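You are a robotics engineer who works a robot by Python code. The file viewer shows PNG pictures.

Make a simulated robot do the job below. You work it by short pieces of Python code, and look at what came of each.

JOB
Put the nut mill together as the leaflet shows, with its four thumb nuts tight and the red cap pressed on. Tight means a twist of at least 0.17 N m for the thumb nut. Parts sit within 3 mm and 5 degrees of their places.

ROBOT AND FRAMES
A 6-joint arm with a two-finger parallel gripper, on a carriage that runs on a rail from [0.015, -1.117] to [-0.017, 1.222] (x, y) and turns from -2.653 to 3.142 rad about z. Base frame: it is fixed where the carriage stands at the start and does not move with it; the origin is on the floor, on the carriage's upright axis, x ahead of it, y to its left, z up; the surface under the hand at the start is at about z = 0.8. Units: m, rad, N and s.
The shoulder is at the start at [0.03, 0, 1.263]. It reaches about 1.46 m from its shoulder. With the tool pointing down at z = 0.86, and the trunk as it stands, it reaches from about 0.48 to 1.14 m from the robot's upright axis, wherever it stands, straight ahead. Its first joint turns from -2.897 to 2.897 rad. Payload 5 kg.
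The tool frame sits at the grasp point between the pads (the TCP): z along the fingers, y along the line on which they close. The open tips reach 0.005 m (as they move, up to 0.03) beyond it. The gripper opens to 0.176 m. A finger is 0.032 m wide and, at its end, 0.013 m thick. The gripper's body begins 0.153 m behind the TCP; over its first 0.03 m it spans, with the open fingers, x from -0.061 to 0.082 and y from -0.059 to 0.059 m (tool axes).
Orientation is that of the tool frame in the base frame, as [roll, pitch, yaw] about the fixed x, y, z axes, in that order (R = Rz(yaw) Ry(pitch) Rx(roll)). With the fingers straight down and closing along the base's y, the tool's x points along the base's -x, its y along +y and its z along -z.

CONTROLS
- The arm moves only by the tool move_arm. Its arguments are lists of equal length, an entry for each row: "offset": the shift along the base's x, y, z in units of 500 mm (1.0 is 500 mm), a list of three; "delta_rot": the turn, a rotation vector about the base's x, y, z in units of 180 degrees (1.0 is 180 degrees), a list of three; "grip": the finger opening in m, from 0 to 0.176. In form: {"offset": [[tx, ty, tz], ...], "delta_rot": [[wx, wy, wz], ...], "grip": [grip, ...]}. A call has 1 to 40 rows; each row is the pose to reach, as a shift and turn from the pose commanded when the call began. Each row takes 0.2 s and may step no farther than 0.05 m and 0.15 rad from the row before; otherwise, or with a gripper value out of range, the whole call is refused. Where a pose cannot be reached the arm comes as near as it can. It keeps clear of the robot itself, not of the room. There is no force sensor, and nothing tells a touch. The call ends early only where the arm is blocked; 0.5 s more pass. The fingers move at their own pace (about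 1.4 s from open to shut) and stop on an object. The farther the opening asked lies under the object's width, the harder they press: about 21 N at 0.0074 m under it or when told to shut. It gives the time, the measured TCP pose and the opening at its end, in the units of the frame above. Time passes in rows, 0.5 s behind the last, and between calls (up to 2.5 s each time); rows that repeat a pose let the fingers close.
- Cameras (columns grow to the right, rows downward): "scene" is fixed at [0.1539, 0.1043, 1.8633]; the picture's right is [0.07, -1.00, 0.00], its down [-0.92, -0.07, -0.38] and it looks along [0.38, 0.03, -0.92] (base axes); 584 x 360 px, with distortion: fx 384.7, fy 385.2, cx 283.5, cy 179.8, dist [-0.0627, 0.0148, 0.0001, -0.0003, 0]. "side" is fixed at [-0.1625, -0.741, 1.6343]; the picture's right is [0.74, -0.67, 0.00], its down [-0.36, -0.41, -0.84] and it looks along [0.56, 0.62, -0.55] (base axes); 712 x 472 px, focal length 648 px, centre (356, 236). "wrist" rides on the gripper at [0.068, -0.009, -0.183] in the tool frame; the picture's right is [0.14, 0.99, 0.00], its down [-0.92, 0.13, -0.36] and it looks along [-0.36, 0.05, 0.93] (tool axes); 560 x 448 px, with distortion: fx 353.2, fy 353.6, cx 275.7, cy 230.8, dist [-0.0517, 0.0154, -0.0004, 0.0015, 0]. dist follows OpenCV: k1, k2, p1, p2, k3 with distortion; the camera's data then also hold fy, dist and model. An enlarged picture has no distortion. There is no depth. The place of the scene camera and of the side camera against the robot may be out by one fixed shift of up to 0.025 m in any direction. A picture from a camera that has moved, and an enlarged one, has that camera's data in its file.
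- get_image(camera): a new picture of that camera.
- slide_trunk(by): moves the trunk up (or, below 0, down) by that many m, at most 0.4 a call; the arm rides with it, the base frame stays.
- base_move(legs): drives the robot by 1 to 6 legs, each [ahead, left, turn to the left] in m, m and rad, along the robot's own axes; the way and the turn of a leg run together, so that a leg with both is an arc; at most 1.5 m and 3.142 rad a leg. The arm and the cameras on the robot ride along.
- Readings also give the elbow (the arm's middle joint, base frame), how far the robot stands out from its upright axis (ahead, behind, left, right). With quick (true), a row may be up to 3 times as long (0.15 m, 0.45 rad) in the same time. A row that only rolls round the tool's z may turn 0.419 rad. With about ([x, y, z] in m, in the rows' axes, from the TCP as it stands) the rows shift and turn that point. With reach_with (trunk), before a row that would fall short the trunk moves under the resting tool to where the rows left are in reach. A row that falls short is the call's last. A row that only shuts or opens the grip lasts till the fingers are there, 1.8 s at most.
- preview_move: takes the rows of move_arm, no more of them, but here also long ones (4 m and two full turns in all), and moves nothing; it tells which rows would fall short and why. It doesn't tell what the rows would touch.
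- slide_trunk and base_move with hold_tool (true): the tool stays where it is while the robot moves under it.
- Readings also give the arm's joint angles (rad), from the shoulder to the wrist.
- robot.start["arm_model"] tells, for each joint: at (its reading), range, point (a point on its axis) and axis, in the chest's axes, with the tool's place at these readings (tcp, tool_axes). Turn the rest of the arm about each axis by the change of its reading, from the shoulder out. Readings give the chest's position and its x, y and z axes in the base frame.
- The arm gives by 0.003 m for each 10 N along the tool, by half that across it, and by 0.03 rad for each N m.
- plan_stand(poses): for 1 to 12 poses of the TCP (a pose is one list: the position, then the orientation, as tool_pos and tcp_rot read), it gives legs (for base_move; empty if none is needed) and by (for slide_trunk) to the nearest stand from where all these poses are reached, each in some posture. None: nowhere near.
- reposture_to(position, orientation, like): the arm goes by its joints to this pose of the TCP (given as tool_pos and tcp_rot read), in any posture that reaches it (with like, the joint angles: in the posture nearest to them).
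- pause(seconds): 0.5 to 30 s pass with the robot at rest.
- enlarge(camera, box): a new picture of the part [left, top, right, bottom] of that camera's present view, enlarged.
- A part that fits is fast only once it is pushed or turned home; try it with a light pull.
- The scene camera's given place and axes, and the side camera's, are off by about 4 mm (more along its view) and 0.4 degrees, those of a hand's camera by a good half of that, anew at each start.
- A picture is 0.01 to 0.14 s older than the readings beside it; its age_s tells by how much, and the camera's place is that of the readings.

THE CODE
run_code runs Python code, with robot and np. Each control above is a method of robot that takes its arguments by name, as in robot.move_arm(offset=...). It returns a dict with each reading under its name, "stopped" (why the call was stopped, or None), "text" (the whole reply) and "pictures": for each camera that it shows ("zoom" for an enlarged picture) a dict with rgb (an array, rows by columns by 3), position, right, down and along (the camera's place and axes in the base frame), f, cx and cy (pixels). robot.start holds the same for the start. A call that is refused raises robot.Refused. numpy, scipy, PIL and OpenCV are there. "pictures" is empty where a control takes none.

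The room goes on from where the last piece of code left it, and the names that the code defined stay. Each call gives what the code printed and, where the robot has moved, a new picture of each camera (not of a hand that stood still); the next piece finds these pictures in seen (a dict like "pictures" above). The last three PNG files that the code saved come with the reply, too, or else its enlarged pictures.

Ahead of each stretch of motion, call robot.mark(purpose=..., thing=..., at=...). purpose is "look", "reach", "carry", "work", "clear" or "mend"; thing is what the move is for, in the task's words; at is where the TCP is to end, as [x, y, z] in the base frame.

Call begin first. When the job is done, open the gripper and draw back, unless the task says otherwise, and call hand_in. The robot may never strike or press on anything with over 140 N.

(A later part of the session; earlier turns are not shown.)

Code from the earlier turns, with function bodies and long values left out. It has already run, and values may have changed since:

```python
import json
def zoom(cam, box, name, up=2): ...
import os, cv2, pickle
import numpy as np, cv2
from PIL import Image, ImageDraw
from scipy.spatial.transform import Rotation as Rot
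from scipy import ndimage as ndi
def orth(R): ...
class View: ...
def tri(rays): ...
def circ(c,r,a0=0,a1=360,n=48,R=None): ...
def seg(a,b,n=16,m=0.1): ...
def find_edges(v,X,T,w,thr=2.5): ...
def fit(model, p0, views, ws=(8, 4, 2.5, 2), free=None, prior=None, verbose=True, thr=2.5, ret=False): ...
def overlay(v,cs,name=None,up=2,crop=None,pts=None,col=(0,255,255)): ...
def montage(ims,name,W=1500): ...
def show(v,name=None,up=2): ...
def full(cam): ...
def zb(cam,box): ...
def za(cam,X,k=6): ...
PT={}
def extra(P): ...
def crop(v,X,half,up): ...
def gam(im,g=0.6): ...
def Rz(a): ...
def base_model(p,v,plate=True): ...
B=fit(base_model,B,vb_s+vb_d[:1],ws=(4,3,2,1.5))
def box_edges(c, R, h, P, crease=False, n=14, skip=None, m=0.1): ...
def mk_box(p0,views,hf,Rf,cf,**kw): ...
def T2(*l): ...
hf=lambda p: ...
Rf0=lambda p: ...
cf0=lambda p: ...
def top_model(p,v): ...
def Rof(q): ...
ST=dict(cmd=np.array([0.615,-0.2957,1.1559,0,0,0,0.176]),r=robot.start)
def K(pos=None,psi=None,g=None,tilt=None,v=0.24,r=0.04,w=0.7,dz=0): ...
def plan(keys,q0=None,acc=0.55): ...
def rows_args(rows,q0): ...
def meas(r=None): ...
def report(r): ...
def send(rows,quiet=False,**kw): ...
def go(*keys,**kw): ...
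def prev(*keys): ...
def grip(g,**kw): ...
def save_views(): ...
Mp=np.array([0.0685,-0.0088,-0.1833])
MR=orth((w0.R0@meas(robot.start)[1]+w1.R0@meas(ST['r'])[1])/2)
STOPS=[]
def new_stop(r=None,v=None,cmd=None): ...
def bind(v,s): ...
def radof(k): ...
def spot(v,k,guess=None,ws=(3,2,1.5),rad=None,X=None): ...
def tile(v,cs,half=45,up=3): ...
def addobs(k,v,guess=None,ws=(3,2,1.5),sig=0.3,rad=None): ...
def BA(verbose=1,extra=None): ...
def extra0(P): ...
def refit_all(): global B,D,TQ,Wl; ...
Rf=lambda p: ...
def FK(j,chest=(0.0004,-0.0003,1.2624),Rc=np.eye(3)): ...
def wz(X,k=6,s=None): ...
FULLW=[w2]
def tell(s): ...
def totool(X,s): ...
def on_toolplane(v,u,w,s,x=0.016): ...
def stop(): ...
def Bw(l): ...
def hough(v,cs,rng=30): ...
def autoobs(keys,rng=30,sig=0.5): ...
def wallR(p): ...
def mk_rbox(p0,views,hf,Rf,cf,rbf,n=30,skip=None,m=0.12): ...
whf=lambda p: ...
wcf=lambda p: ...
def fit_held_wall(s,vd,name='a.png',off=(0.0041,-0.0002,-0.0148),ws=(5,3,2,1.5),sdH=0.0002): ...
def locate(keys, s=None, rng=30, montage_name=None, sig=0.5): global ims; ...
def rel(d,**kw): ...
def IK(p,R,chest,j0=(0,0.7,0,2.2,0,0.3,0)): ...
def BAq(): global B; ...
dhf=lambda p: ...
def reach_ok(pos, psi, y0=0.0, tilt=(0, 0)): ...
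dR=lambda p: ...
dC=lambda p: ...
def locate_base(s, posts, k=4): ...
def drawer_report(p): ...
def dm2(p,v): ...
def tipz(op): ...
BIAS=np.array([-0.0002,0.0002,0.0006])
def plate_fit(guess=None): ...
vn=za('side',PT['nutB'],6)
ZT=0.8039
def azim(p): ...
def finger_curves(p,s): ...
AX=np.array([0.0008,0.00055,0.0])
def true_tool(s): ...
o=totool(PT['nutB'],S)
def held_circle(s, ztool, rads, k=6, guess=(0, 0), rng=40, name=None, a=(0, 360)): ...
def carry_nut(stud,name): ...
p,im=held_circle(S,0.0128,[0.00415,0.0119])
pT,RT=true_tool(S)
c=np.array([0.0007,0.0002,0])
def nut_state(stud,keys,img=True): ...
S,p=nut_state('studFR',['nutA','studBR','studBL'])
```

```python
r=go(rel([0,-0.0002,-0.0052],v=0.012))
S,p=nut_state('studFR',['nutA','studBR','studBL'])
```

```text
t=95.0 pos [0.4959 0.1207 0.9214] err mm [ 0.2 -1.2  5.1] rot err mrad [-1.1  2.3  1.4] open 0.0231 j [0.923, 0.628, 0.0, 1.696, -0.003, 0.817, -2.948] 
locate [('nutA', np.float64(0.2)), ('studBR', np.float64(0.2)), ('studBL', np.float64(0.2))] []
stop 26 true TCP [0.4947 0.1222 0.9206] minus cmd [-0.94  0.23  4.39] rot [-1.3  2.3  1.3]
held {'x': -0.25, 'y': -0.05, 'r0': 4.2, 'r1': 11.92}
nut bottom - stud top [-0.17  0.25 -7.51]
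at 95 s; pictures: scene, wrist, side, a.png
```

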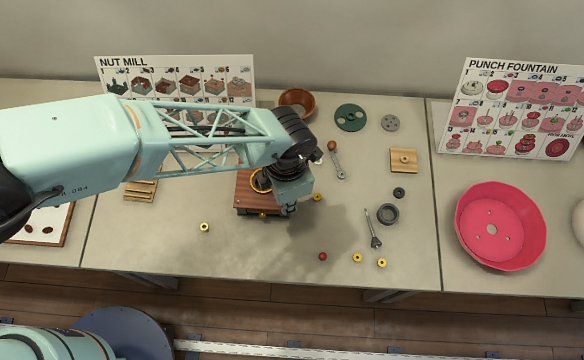

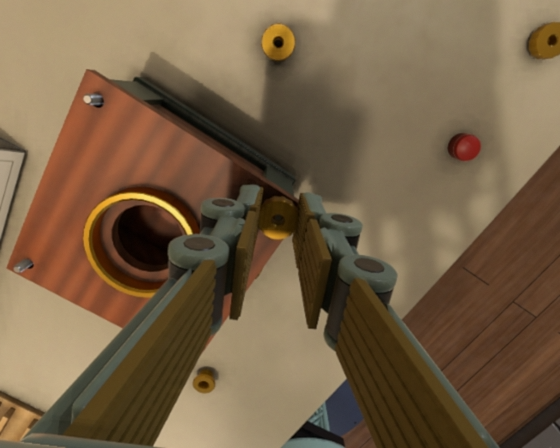

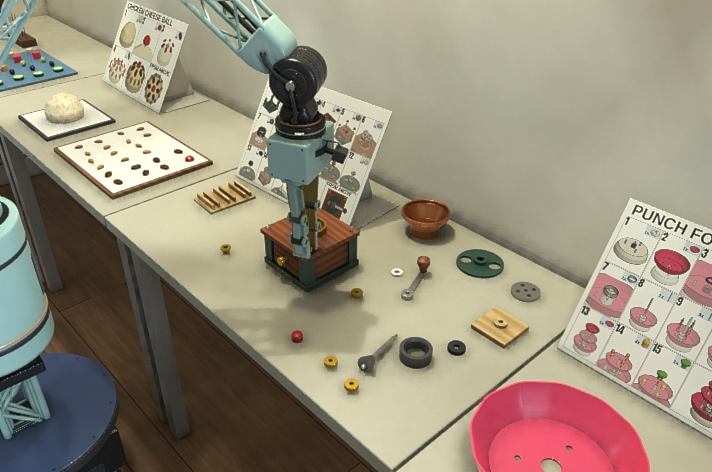

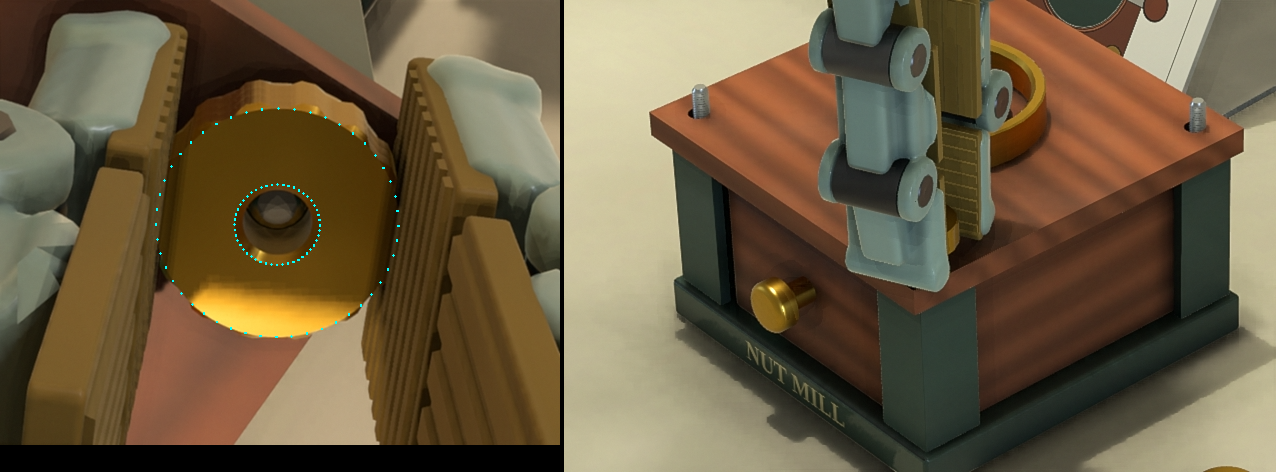

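```python
def roll(d,g=None,step=0.36,dz=0.0,quiet=False):
    n=max(2,int(np.ceil(abs(d)/step))+1); w=np.ones(n); w[0]=w[-1]=0.5
    t=np.cumsum(w)/w.sum(); rows=np.tile(ST['cmd'],(n,1)); rows[:,3]+=d*t; rows[:,2]+=dz*t
    if g is not None: rows[:,6]=g
    return send(rows,quiet=quiet)
def visible(keys):
    v=FULLW[0]; s=STOPS[-1]; pT,RT=true_tool(s); out=[]
    for k in keys:
        u,w=v.proj(PT[k])
        if not(12<u<548 and 12<w<436): continue
        # hidden behind the fingers?
        if w>170 and abs(u-(283-0.1*(w-200)))<(70+0.55*(w-170)+ST['r']['opening']*1000-23): continue
        out.append(k)
    return out
def base_moved():
    vd=za('side',Bw([0,0,0.87]),6); o=[]
    m=lambda p,v:[seg(np.array([p['x'],p['y'],0])+Rz(p['yaw'])@a,np.array([p['x'],p['y'],0])+Rz(p['yaw'])@b,16) for a,b in BEDGES]
    p=dict(x=B['x'],y=B['y'],yaw=B['yaw']); oo=hough(vd,m(p,vd),10)
    p=fit(m,p,[vd],ws=(max(3,abs(oo).max()*1.5),3,2,1.5),verbose=False)
    return np.round([(p['x']-B['x'])*1000,(p['y']-B['y'])*1000,(p['yaw']-B['yaw'])*1000],2),vd,m(p,vd)
a_=B['a']; h_=0.0729
BEDGES=[([-a_,a_,0.825],[-a_,a_,0.868]),([a_,-a_,0.825],[a_,-a_,0.868]),([-h_,h_,0.807],[-h_,h_,0.818]),([h_,-h_,0.807],[h_,-h_,0.818]),([-h_,-0.06,ZT+0.0004],[-h_,0.07,ZT+0.0004]),([-0.06,-h_,ZT+0.0004],[0.07,-h_,ZT+0.0004]),([-0.047,-a_,0.825],[-0.047,-a_,0.868]),([0.047,-a_,0.825],[0.047,-a_,0.868]),([-a_,-0.047,0.825],[-a_,-0.047,0.868])]
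BM0,vd,cs=base_moved(); print('base ref',BM0)
ALL=['studFL','studFR','studBL','studBR','nutA','nutC','nutD','bush','washer']
def nut_state(stud,img=True):
    S=stop(); S['loaded']=True; locate(visible([k for k in ALL if k!=stud]))
    p,im=held_circle(S,0.0128,[0.00415,0.0119])
    pT,RT=true_tool(S); print('nut bottom - stud top',np.round((pT+RT@[p['x'],p['y'],0.0256]-PT[stud])*1000,2))
    bm,vd,cs=base_moved(); print('base moved',np.round(bm-BM0,2))
    if img: montage([im,overlay(vd,cs,up=1)],'a.png')
    return S,p
robot.mark(purpose='work',thing='first thumb nut (screw it down)',at=[PT['studFR'][0],PT['studFR'][1],0.917])
roll(-1.6)
S,p=nut_state('studFR')
```

```text
base ref [-0.02 -0.12 -1.31]
t=96.6 pos [0.4963 0.1206 0.9211] err mm [ 0.6 -1.3  4.8] rot err mrad [-2.8 -0.2  3.4] open 0.0231 j [0.923, 0.628, 0.0, 1.698, -0.002, 0.812, -1.353] 
locate [('studFL', np.float64(0.2)), ('nutA', np.float64(0.4)), ('bush', np.float64(0.4)), ('washer', np.float64(0.2))] []
stop 27 true TCP [0.4947 0.1223 0.9203] minus cmd [-0.94  0.41  4.04] rot [-3.7 -1.   5.4]
held {'x': -0.23, 'y': -0.09, 'r0': 4.18, 'r1': 11.93}
nut bottom - stud top [ 0.24  0.13 -7.86]
base moved [-0.01  0.    0.1 ]
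at 97 s; pictures: scene, wrist, side, a.png
```

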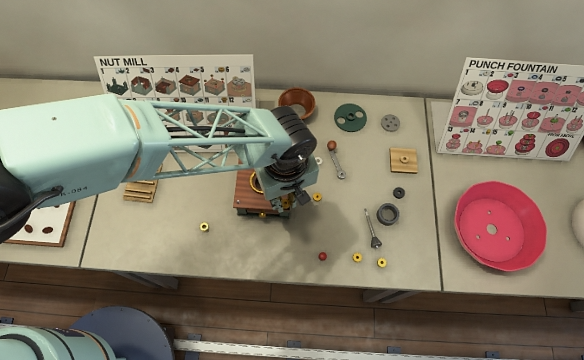

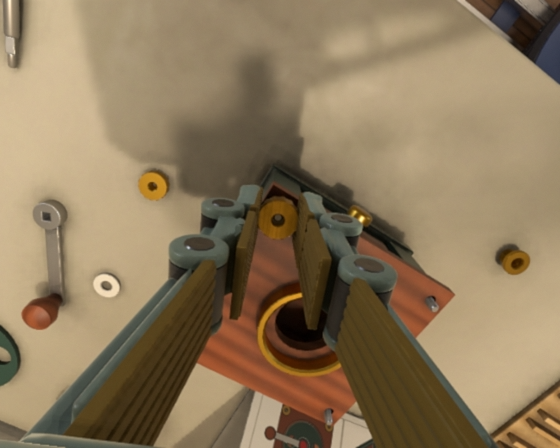

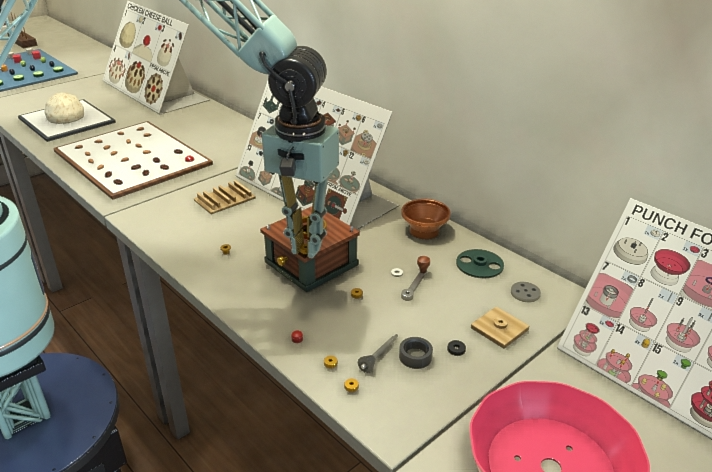

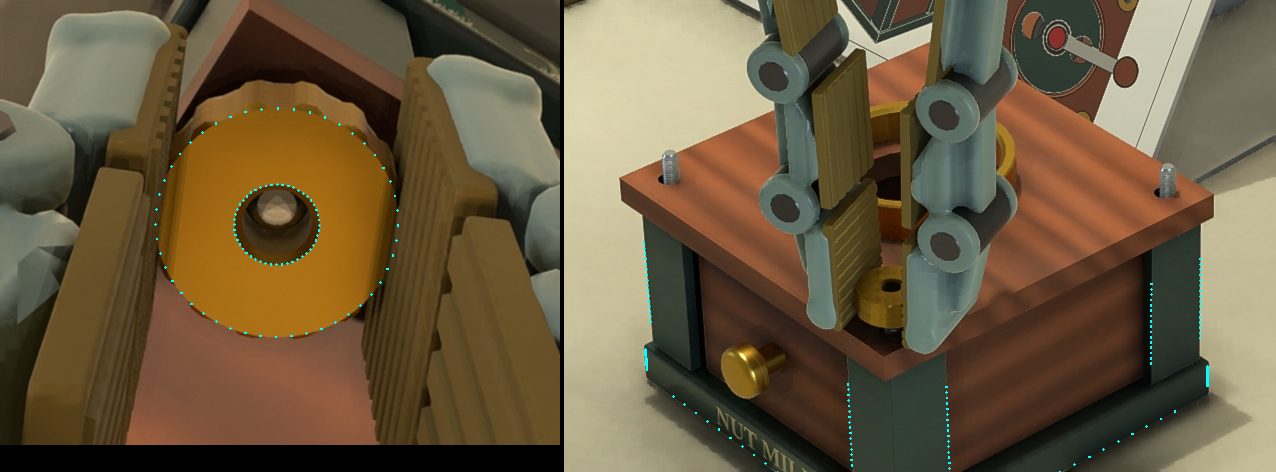

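```python
roll(-4.27,step=0.39)
S,p=nut_state('studFR')
```

```text
t=99.9 pos [0.4956 0.123  0.9196] err mm [-0.1  1.1  3.3] rot err mrad [-1.9  0.3  4.2] open 0.0231 j [0.923, 0.628, 0.0, 1.7, -0.003, 0.81, 2.922] 
locate [('studBR', np.float64(0.0)), ('nutA', np.float64(0.0))] []
stop 28 true TCP [0.4946 0.122  0.9195] minus cmd [-1.01  0.08  3.28] rot [-3.   0.2  3.4]
held {'x': -0.39, 'y': -0.02, 'r0': 4.21, 'r1': 11.95}
nut bottom - stud top [-0.4   0.07 -8.62]
base moved [0.   0.02 0.12]
at 100 s; pictures: scene, wrist, side, a.png
```

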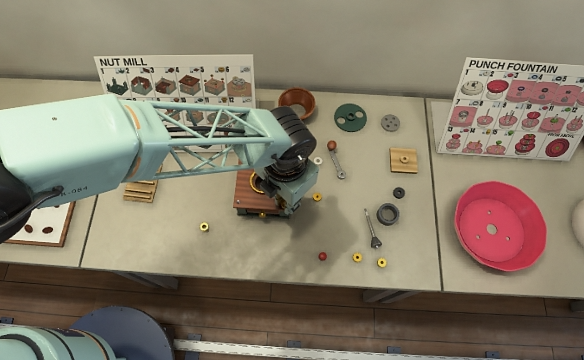

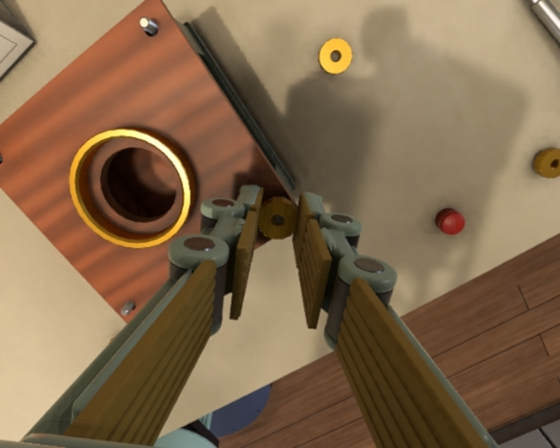

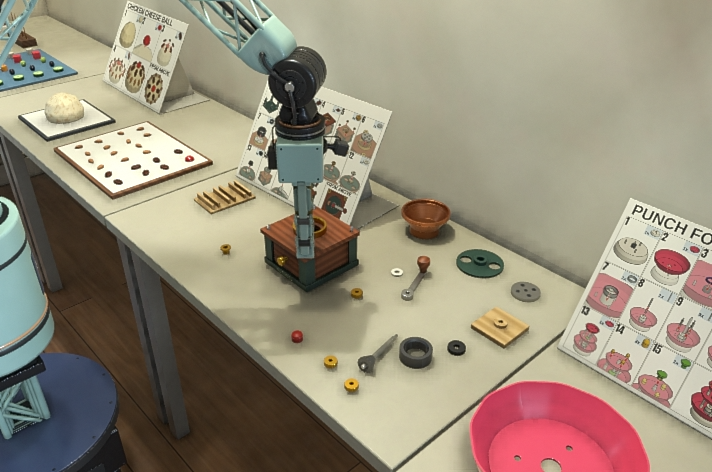

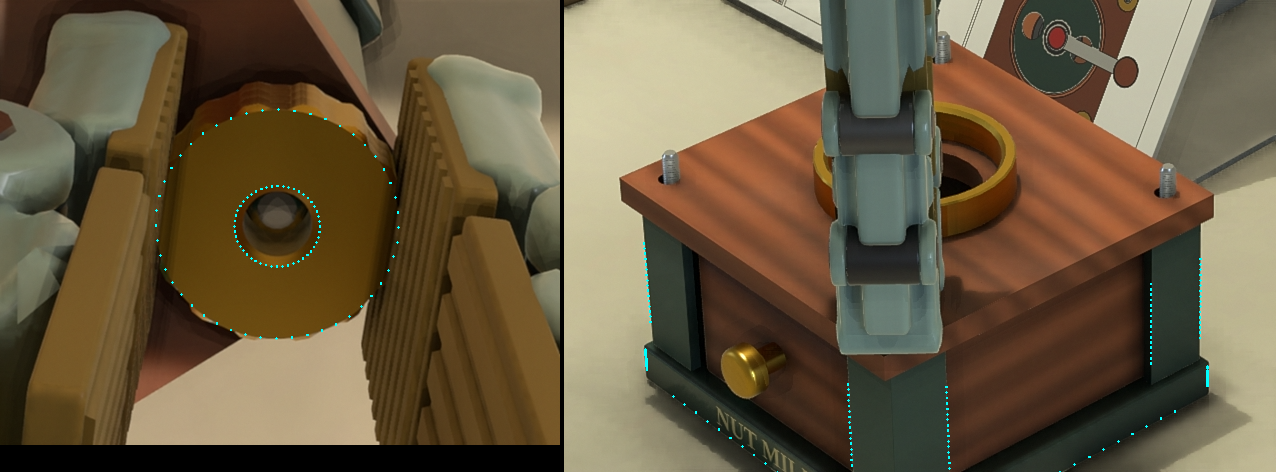

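```python
def roll_rows(q,d,step=0.40,dz=0.0):
    # first row is short (it may carry a small height change), the last one eases out
    n=int(np.ceil((abs(d)-0.14-0.2)/step)); mid=(abs(d)-0.14-0.2)/n
    t=np.cumsum([0.14]+[mid]*n+[0.2])*np.sign(d); rows=np.tile(q,(len(t),1)); rows[:,3]+=t; rows[:,2]+=dz
    return rows
def stroke(back=5.87,fwd=5.87,dz=0.0,dxy=(0,0),gclose=0.012):
    q=ST['cmd'].copy(); q[6]=0.034; rows=[q.copy()]
    q[:2]+=dxy
    rr=roll_rows(q,back,dz=dz); rows+=list(rr); q=rr[-1].copy(); q[6]=gclose; rows.append(q.copy())
    rows+=list(roll_rows(q,-fwd)); return send(np.array(rows))
stroke(dz=0.0013,dxy=(0.0003,0))
S,p=nut_state('studFR')
```

```text
t=109.9 pos [0.4954 0.1224 0.9181] err mm [-0.6  0.5  0.5] rot err mrad [ 4.   7.1 -4.8] open 0.0247 j [0.923, 0.634, 0.0, 1.693, -0.007, 0.822, 2.934] 
locate [('studBR', np.float64(0.0)), ('nutA', np.float64(0.1))] []
stop 29 true TCP [0.4944 0.1223 0.9179] minus cmd [-1.58  0.33  0.38] rot [ 4.4  7.6 -7. ]
held {'x': -0.07, 'y': -0.0, 'r0': 4.22, 'r1': 11.97}
nut bottom - stud top [ -0.63   0.29 -10.22]
base moved [ 0.03  0.   -0.29]
at 110 s; pictures: scene, wrist, side, a.png
```

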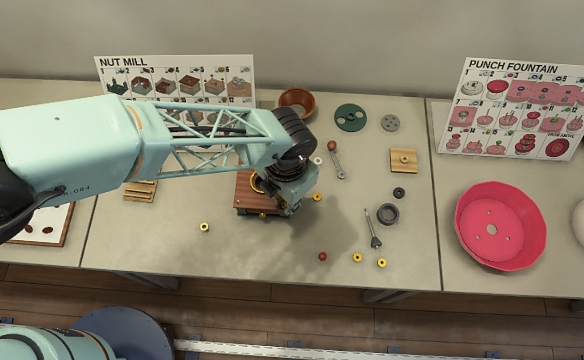

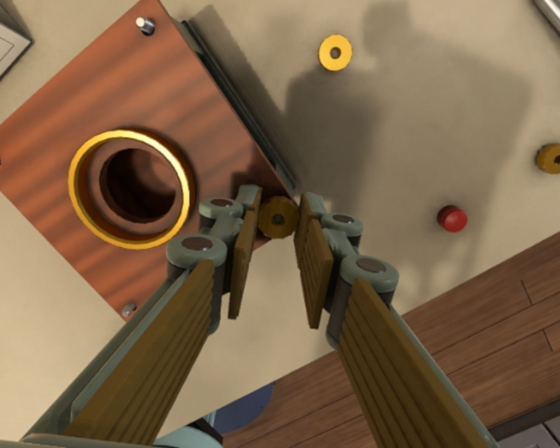

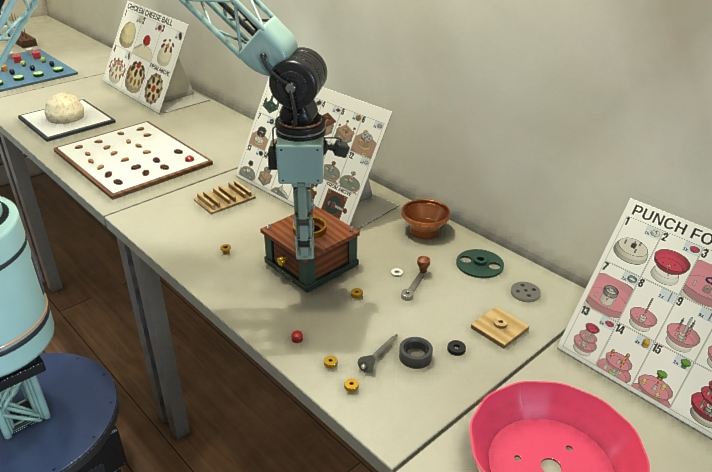

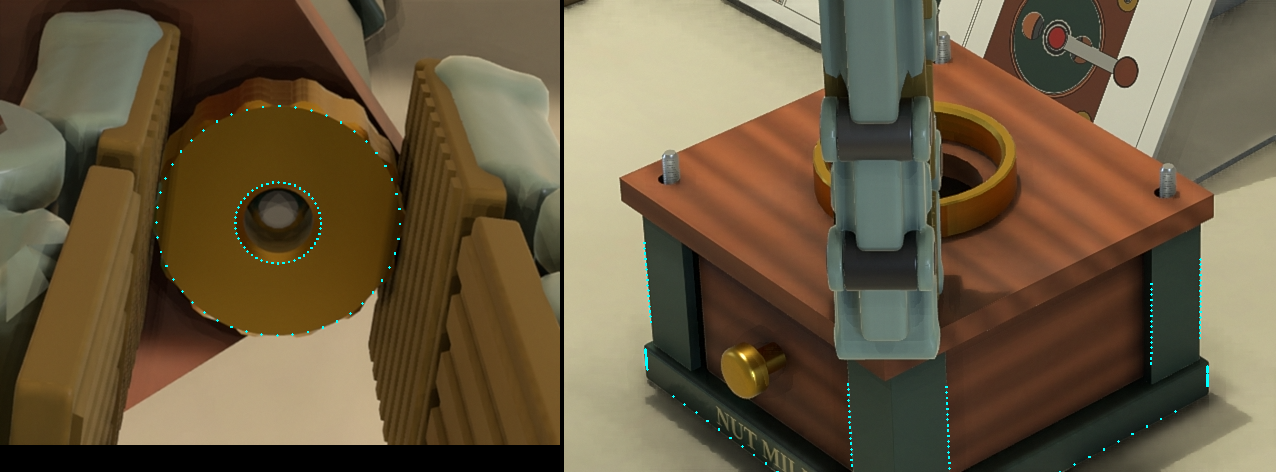

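```python
def nut_depth(s,stud,zguess=None):
    pT,RT=true_tool(s); X=PT[stud]; zt=zguess or (pT[2]-0.0128)
    v=wz([X[0],X[1],zt],6,s)
    m1=lambda p,v:[circ([p['x'],p['y'],zt],p['r0'],n=48),circ([p['x'],p['y'],zt],p['r1'],n=64)]
    p=dict(x=X[0],y=X[1],r0=0.00418,r1=0.0119); o=hough(v,m1(p,v),25); Y=v.onz(*(v.proj([X[0],X[1],zt])+o),zt); p.update(x=Y[0],y=Y[1])
    p=fit(m1,p,[v],ws=(3,2,1.5),verbose=False,thr=1.0)
    best=None
    for d in np.arange(0.0,0.007,0.0002):
        c=circ([p['x'],p['y'],zt-d],0.002,n=40); e,n,ok=find_edges(v,c[0],c[1],1.5,0.5)
        im=v.sm().mean(-1); pp_=v.proj(c[0]); cen=pp_.mean(0); u=(pp_-cen)/np.linalg.norm(pp_-cen,axis=1)[:,None]
        f=lambda q: ndi.map_coordinates(im,[q[:,1]-.5,q[:,0]-.5],order=1)
        sc=np.mean(f(pp_-1.5*u)-f(pp_+1.5*u))
        if best is None or sc>best[0]: best=(sc,d)
    m2=lambda q,v:[circ([q['x'],q['y'],zt-best[1]],q['r'],n=40)]
    q=fit(m2,dict(x=p['x'],y=p['y'],r=0.002),[v],ws=(2,1.5),verbose=False,thr=0.8)
    P,d=v.ray(*v.proj([q['x'],q['y'],zt-best[1]])); t=((np.array([p['x'],p['y']])-P[:2])@d[:2])/(d[:2]@d[:2]); dep=zt-(P+t*d)[2]
    P,d=v.ray(*v.proj([p['x'],p['y'],zt])); t=((X[:2]-P[:2])@d[:2])/(d[:2]@d[:2]); zz=(P+t*d)[2]
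    # knurl phase in the tool frame
    th=np.radians(np.arange(-60,60,0.5)); ring=lambda r,dz: v.proj(np.array([p['x'],p['y'],zt+dz])+np.stack([r*np.cos(th),r*np.sin(th),0*th],-1)@RT.T)
    print('stud below nut top: scan %.1f fit %.2f (r %.2f); by axis %.2f mm'%(best[1]*1000,dep*1000,q['r']*1000,(zz-X[2])*1000))
    im=overlay(v,m1(p,v)[:1]+m2(q,v),up=2); u,w=v.proj([p['x'],p['y'],zt])*2
    return dep,gam(im.crop([u-300,w-330,u+300,w+270]),0.7),v
dep,im,v29=nut_depth(S,'studFR'); im.save('a.png')
```

```text
stud below nut top: scan 4.0 fit 4.06 (r 2.01); by axis 4.10 mm
at 110 s; pictures: a.png
```

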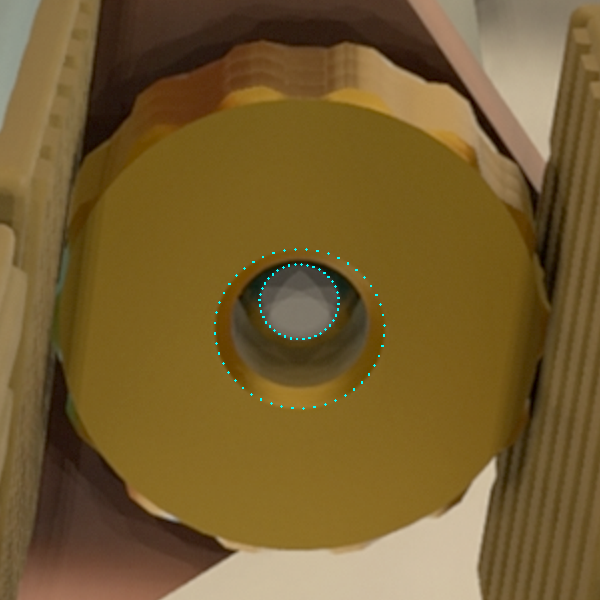

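```python
import glob
fs=sorted(glob.glob('*_zoom.png')); print(fs[-30:], len(fs)); print([f for f in os.listdir('.') if 'zoom' not in f][-20:])
for f in fs[-22:]: print(f,Image.open(f).size,end='; ')
```

```text
[] 0
['now.json', '.link', 'leaf.png', '.new', 'a.png', '.mark', 'c.png', '.shown', 'lib.py', 'printed.txt', 'pics', 'b.png']
at 110 s; pictures: none, as the robot has not moved
```

```python
fs=sorted(os.listdir('pics')); print(len(fs),fs[-40:])
```

```text
850 ['524_wrist.json', '524_wrist.png', '526_wrist.json', '526_wrist.png', '527_wrist.json', '527_wrist.png', '528_zoom.json', '528_zoom.png', '529_zoom.json', '529_zoom.png', '530_zoom.json', '530_zoom.png', '531_zoom.json', '531_zoom.png', '532_scene.json', '532_scene.png', '532_side.json', '532_side.png', '532_wrist.json', '532_wrist.png', '534_wrist.json', '534_wrist.png', '535_wrist.json', '535_wrist.png', '536_zoom.json', '536_zoom.png', '537_zoom.json', '537_zoom.png', '538_zoom.json', '538_zoom.png', '539_zoom.json', '539_zoom.png', '540_scene.json', '540_scene.png', '540_side.json', '540_side.png', '540_wrist.json', '540_wrist.png', '541_zoom.json', '541_zoom.png']
at 110 s; pictures: none, as the robot has not moved
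```

```python
def load(n):
    j=json.load(open('pics/%s.json'%n)); j['rgb']=np.array(Image.open('pics/%s.png'%n).convert('RGB'))
    cam='side' if abs(j['position'][1]+0.741)<1e-3 else ('scene' if abs(j['position'][2]-1.8633)<1e-3 else 'wrist')
    return View(cam,j)
L=[(f[:-5],load(f[:-5])) for f in fs if f.endswith('zoom.json') and int(f[:3])>=500]
print([(n,v.cam) for n,v in L])
sv=[(n,v) for n,v in L if v.cam=='side']
X=PT['studFR']; ims=[]
for n,v in sv[-3:-2]:
    im=overlay(v,[circ([X[0],X[1],z],r,n=40) for z,r in ((0.8914,0.006),(0.9075,0.012))],up=8); u,w=v.proj(X-[0,0,0.004])*8
    ims.append(gam(im.crop([u-450,w-400,u+450,w+400]),0.55))
im,o=crop(vn,PT['nutB']-[0,0,0.006],60,5); ims.append(gam(im,0.5))
montage(ims,'a.png',1600)
```

```text
[('500_zoom', 'wrist'), ('501_zoom', 'wrist'), ('502_zoom', 'wrist'), ('503_zoom', 'side'), ('508_zoom', 'wrist'), ('509_zoom', 'wrist'), ('510_zoom', 'wrist'), ('511_zoom', 'wrist'), ('512_zoom', 'side'), ('514_zoom', 'side'), ('518_zoom', 'wrist'), ('519_zoom', 'wrist'), ('520_zoom', 'wrist'), ('521_zoom', 'wrist'), ('522_zoom', 'wrist'), ('523_zoom', 'side'), ('528_zoom', 'wrist'), ('529_zoom', 'wrist'), ('530_zoom', 'wrist'), ('531_zoom', 'side'), ('536_zoom', 'wrist'), ('537_zoom', 'wrist'), ('538_zoom', 'wrist'), ('539_zoom', 'side'), ('541_zoom', 'wrist')]
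at 110 s; pictures: a.png
```

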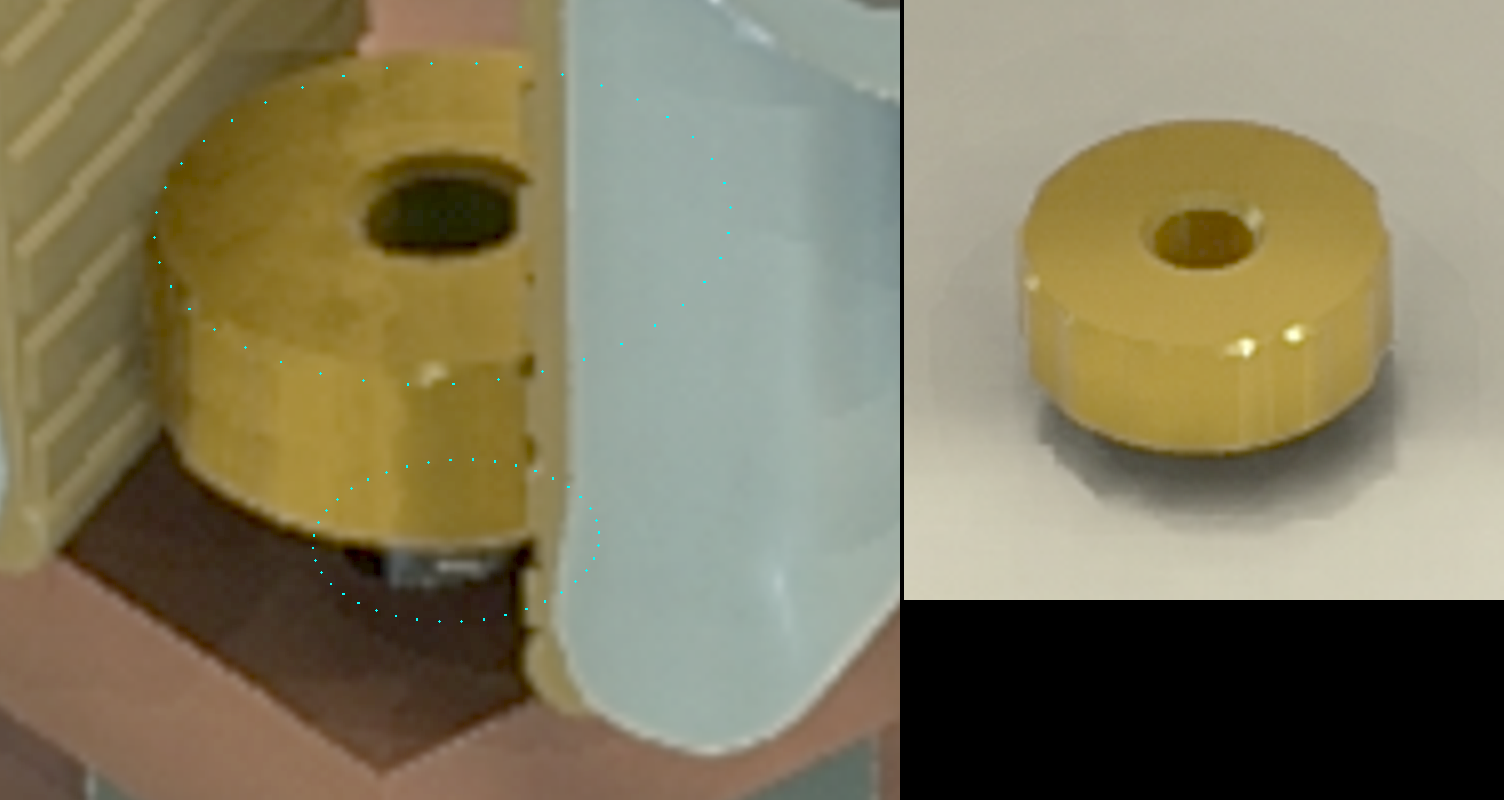

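```python
_wz=wz
ims=[]
for n,si in (('511',26),('522',27),('530',28),('538',29)):
    v_=bind(load(n+'_zoom'),STOPS[si]); wz=lambda *a,**k: v_
    dep,im,_=nut_depth(STOPS[si],'studFR'); ims.append(im.resize((400,400)))
wz=_wz
montage(ims,'a.png',1700)
```

```text
stud below nut top: scan 6.0 fit 5.96 (r 1.98); by axis 6.11 mm
stud below nut top: scan 5.6 fit 5.59 (r 1.99); by axis 5.74 mm
stud below nut top: scan 4.8 fit 5.02 (r 2.00); by axis 5.29 mm
stud below nut top: scan 4.0 fit 4.07 (r 2.00); by axis 4.15 mm
at 110 s; pictures: a.png
```

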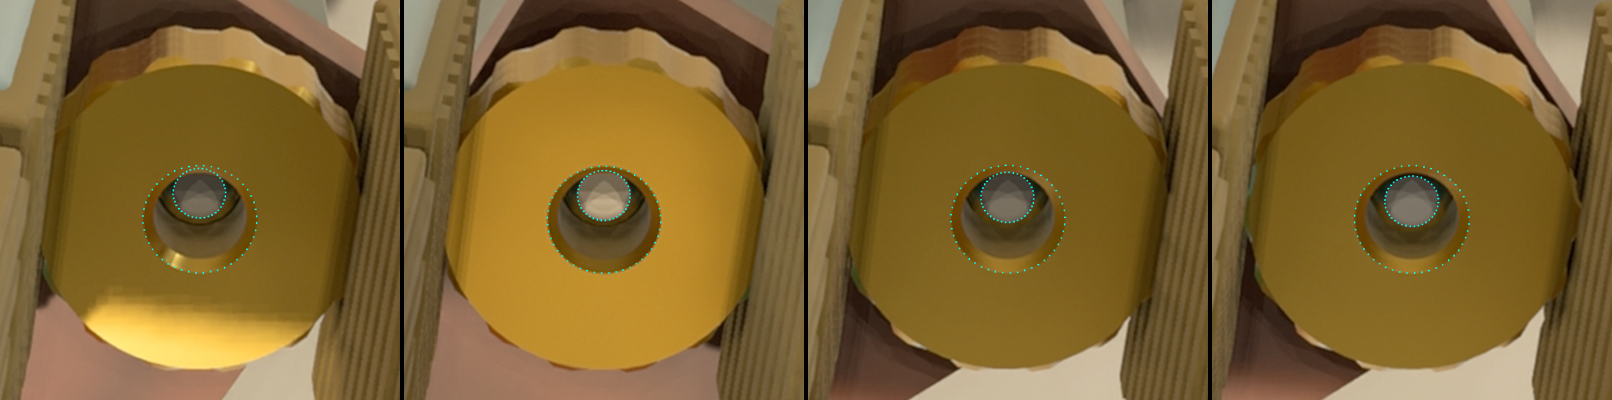

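```python
def check_nut(stud,zguess=None):
    S=stop(); S['loaded']=True; locate(visible([k for k in ALL if k!=stud]))
    dep,im,v=nut_depth(S,stud,zguess)
    bm,vd,cs=base_moved(); print('base moved',np.round(bm-BM0,2))
    return dep,im.resize((400,400)),S
imn=[]
stroke(back=5.89,fwd=5.89,dxy=(0.0006,0)); dep,im,S=check_nut('studFR',0.9025+0.0031); imn.append(im)
if dep>0.0029:
    stroke(back=5.89,fwd=5.89); dep,im,S=check_nut('studFR',0.9025+0.0022); imn.append(im)
montage(imn,'a.png')
```

```text
t=119.8 pos [0.4953 0.122  0.9177] err mm [-1.3  0.1  0.1] rot err mrad [ 0.8  1.9 -4.8] open 0.0232 j [0.925, 0.634, 0.0, 1.696, 0.0, 0.813, 2.927] 
locate [('studBR', np.float64(0.1)), ('nutA', np.float64(0.1))] []
stop 30 true TCP [0.4951 0.1218 0.9171] minus cmd [-1.45 -0.1  -0.43] rot [ 1.4  1.  -4.7]
stud below nut top: scan 3.0 fit 3.09 (r 1.99); by axis 2.75 mm
base moved [ 0.11  0.   -0.03]
t=129.8 pos [0.4955 0.122  0.9174] err mm [-1.1  0.1 -0.2] rot err mrad [-2.2  4.5 -6.8] open 0.0247 j [0.923, 0.634, 0.0, 1.696, -0.005, 0.813, 2.934] 
locate [('studBR', np.float64(0.0)), ('nutA', np.float64(0.1))] []
stop 31 true TCP [0.4952 0.1219 0.9167] minus cmd [-1.36 -0.02 -0.82] rot [-1.2  3.8 -7.8]
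stud below nut top: scan 2.2 fit 2.20 (r 2.00); by axis 1.83 mm
base moved [ 0.08 -0.06  0.1 ]
at 130 s; pictures: scene, wrist, side, a.png
```

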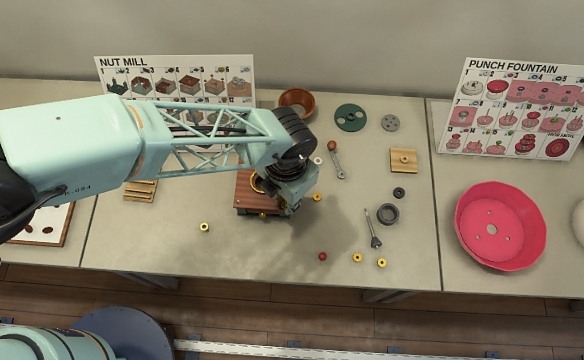

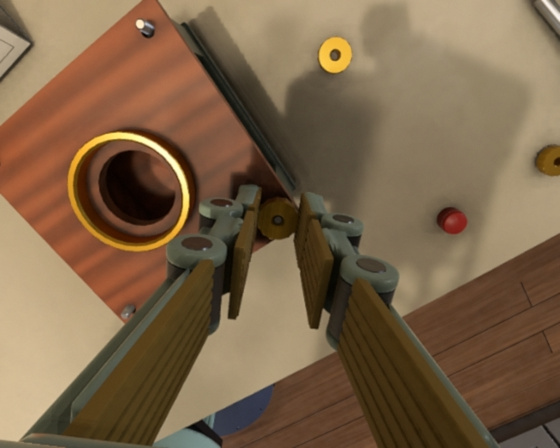

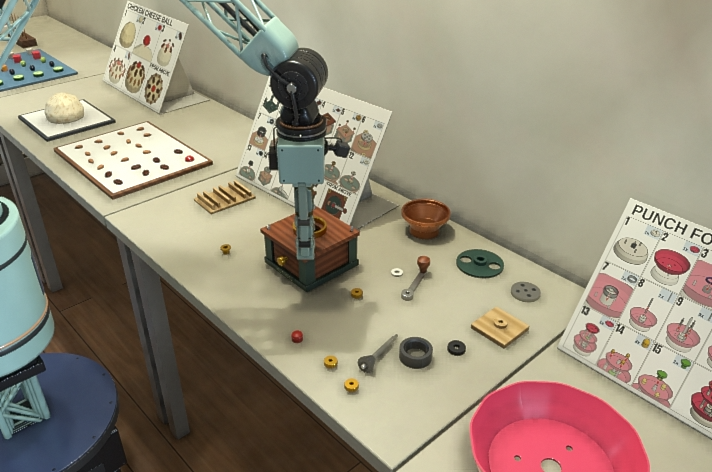

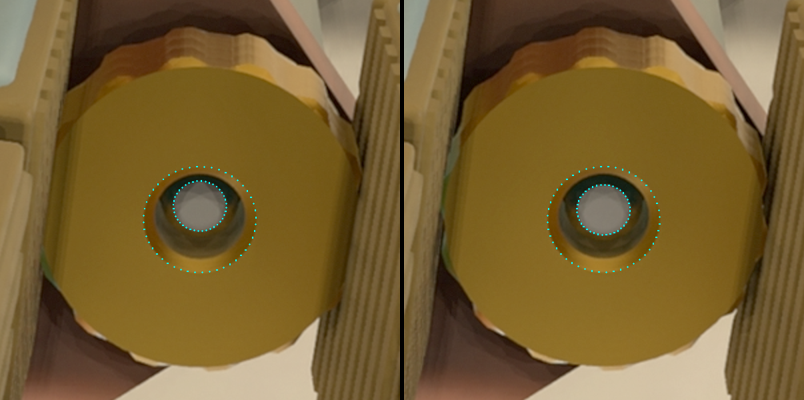

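```python
def rewind(back,gclose=0.012,dz=0.0,dxy=(0,0)):
    q=ST['cmd'].copy(); q[6]=0.034; rows=[q.copy()]; q[:2]+=dxy
    rr=roll_rows(q,back,dz=dz); rows+=list(rr); q=rr[-1].copy(); q[6]=gclose; rows.append(q.copy())
    return send(np.array(rows))
imn=[]
rewind(3.534); dep,im,S=check_nut('studFR',0.9025+0.0022); imn.append(im)
roll(-1.5,step=0.3); dep,im,S=check_nut('studFR',0.9025+0.002); imn.append(im)
vd=za('side',PT['studFR']); imn.append(gam(crop(vd,PT['studFR']-[0,0,0.004],60,4)[0],0.6))
montage(imn,'a.png')
```

```text
t=133.6 pos [0.497  0.1207 0.9194] err mm [ 0.4 -1.2  1.8] rot err mrad [ 1.5 -0.5  4.2] open 0.023 j [0.925, 0.632, 0.0, 1.696, 0.003, 0.812, -0.618] 
locate [('studFL', np.float64(0.1)), ('studBL', np.float64(0.2))] []
stop 32 true TCP [0.4953 0.1217 0.9184] minus cmd [-1.21 -0.23  0.86] rot [1.  0.1 3.9]
stud below nut top: scan 2.2 fit 2.22 (r 2.01); by axis 2.63 mm
base moved [ 0.1  -0.02 -0.01]
t=135.2 pos [0.4963 0.1206 0.919 ] err mm [-0.3 -1.3  1.4] rot err mrad [-6.2  4.2  2.2] open 0.023 j [0.922, 0.63, 0.0, 1.7, -0.01, 0.808, 0.895] 
locate [('studBR', np.float64(0.1)), ('washer', np.float64(0.1))] []
stop 33 true TCP [0.4949 0.1216 0.9175] minus cmd [-1.62 -0.34 -0.05] rot [-6.7  3.6  1.7]
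stud below nut top: scan 2.0 fit 1.93 (r 2.01); by axis 1.73 mm
base moved [ 0.11 -0.01 -0.03]
at 135 s; pictures: scene, wrist, side, a.png
```

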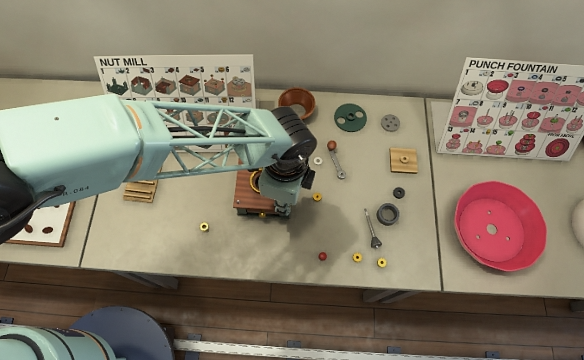

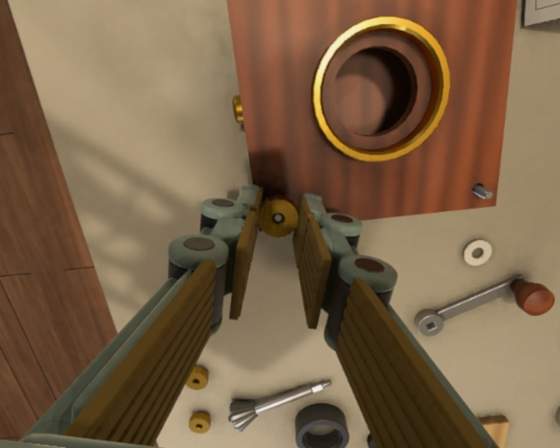

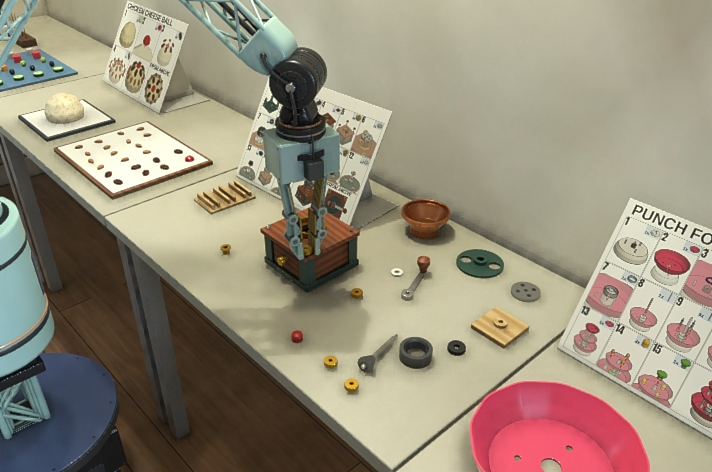

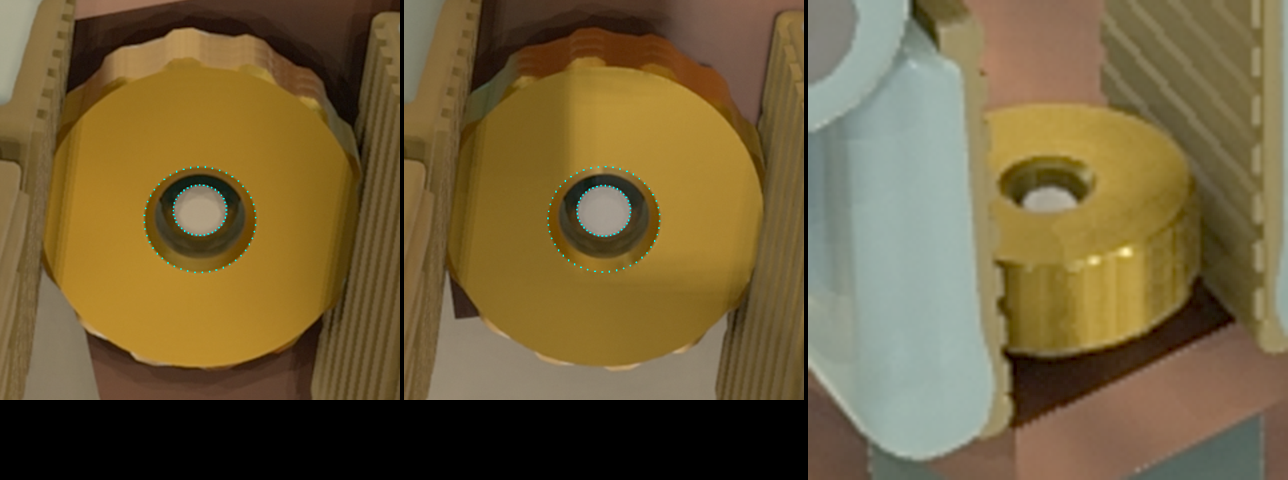

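```python
imn=[imn[1]]
roll(-0.6,step=0.2); dep,im,S=check_nut('studFR',0.9025+0.002); imn.append(im)
montage(imn,'a.png')
```

```text
t=136.4 pos [0.4958 0.1209 0.9189] err mm [-0.8 -1.   1.3] rot err mrad [-7.3  2.8  5.2] open 0.023 j [0.923, 0.632, 0.0, 1.7, -0.007, 0.81, 1.489] 
locate [('studFL', np.float64(0.1)), ('studBR', np.float64(0.2)), ('nutA', np.float64(0.0)), ('washer', np.float64(0.3))] []
stop 34 true TCP [0.4944 0.1218 0.9176] minus cmd [-2.11 -0.16  0.01] rot [-4.3  2.1  5.5]
stud below nut top: scan 1.8 fit 1.88 (r 2.00); by axis 1.77 mm
base moved [ 0.12  0.   -0.02]
at 136 s; pictures: scene, wrist, side, a.png
```

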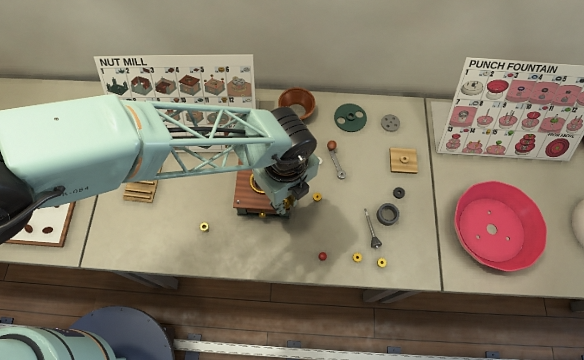

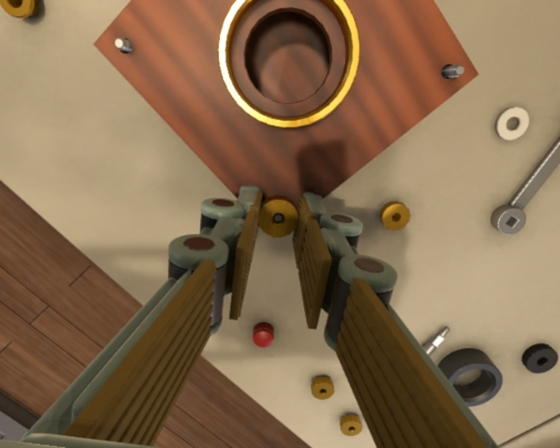

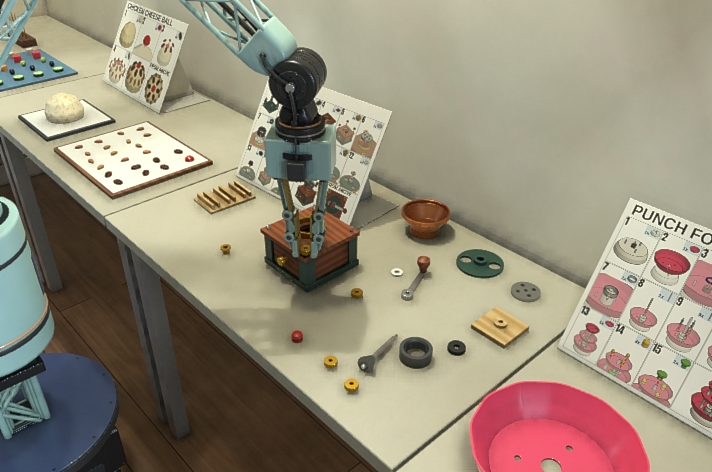

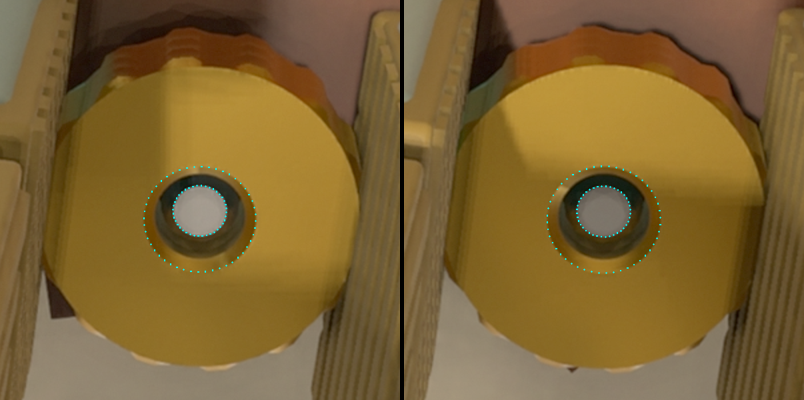

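```python
imn=[imn[1]]
roll(-0.6,step=0.2); dep,im,S=check_nut('studFR',0.9025+0.002); imn.append(im)
montage(imn,'a.png')
```

```text
t=137.5 pos [0.4951 0.1226 0.918 ] err mm [-1.5  0.7  0.4] rot err mrad [-0.3  5.   7.2] open 0.023 j [0.923, 0.632, 0.0, 1.698, -0.007, 0.812, 2.086] 
locate [('studFL', np.float64(0.1)), ('nutA', np.float64(0.4)), ('nutC', np.float64(0.2)), ('nutD', np.float64(0.3))] []
stop 35 true TCP [0.4943 0.122  0.9175] minus cmd [-2.21  0.06 -0.03] rot [-1.7  4.6  8. ]
stud below nut top: scan 1.8 fit 1.88 (r 2.00); by axis 1.68 mm
base moved [ 0.11 -0.01 -0.01]
at 137 s; pictures: scene, wrist, side, a.png
```

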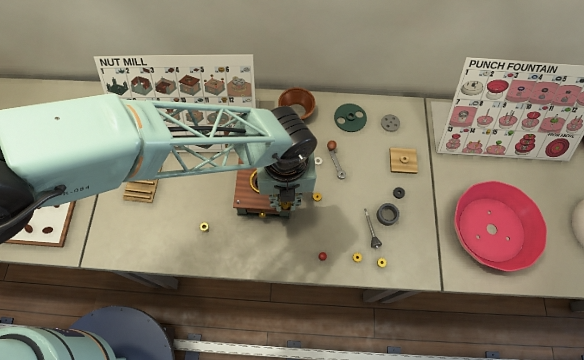

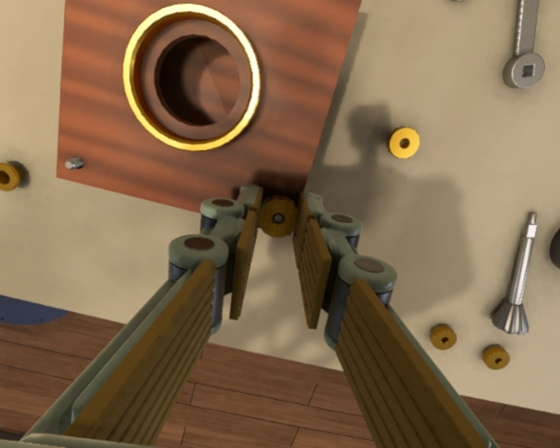

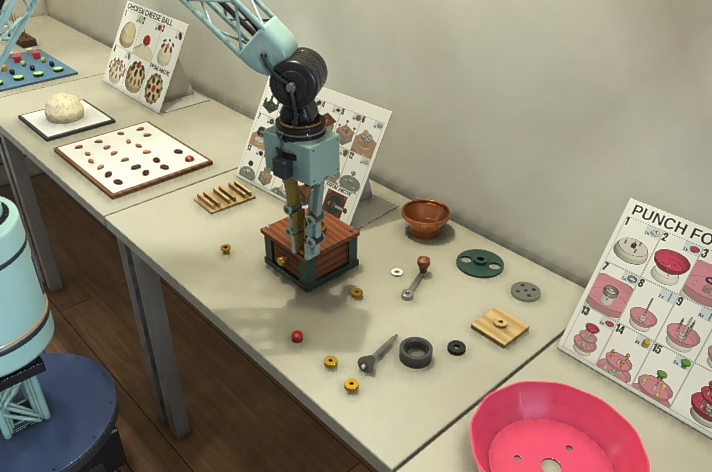

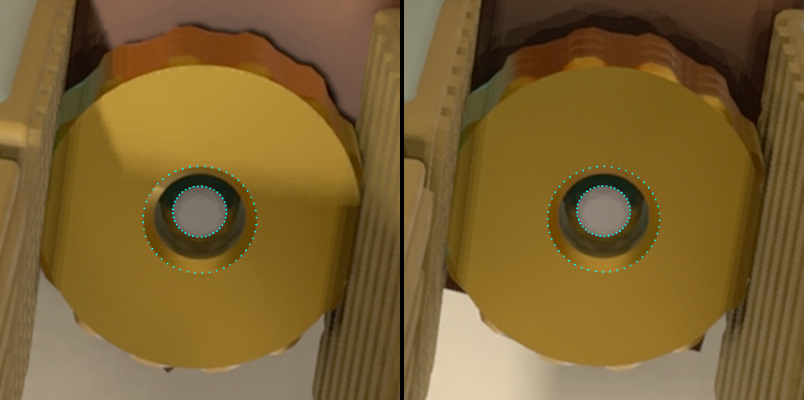

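```python
imn=[imn[1]]
roll(-0.8,step=0.2); dep,im,S=check_nut('studFR',0.9025+0.002); imn.append(im)
montage(imn,'a.png')
```

```text
t=138.8 pos [0.4955 0.1222 0.9178] err mm [-1.1  0.3  0.2] rot err mrad [-0.8  3.2  8.2] open 0.0236 j [0.923, 0.632, 0.0, 1.7, -0.005, 0.812, 2.887] 
locate [('studFL', np.float64(0.1)), ('studBR', np.float64(0.1)), ('nutA', np.float64(0.1))] []
stop 36 true TCP [0.4944 0.1224 0.9173] minus cmd [-2.13  0.45 -0.21] rot [-1.6  2.7  8.9]
stud below nut top: scan 1.8 fit 1.83 (r 2.00); by axis 1.62 mm
base moved [0.12 0.   0.05]
at 139 s; pictures: scene, wrist, side, a.png
```

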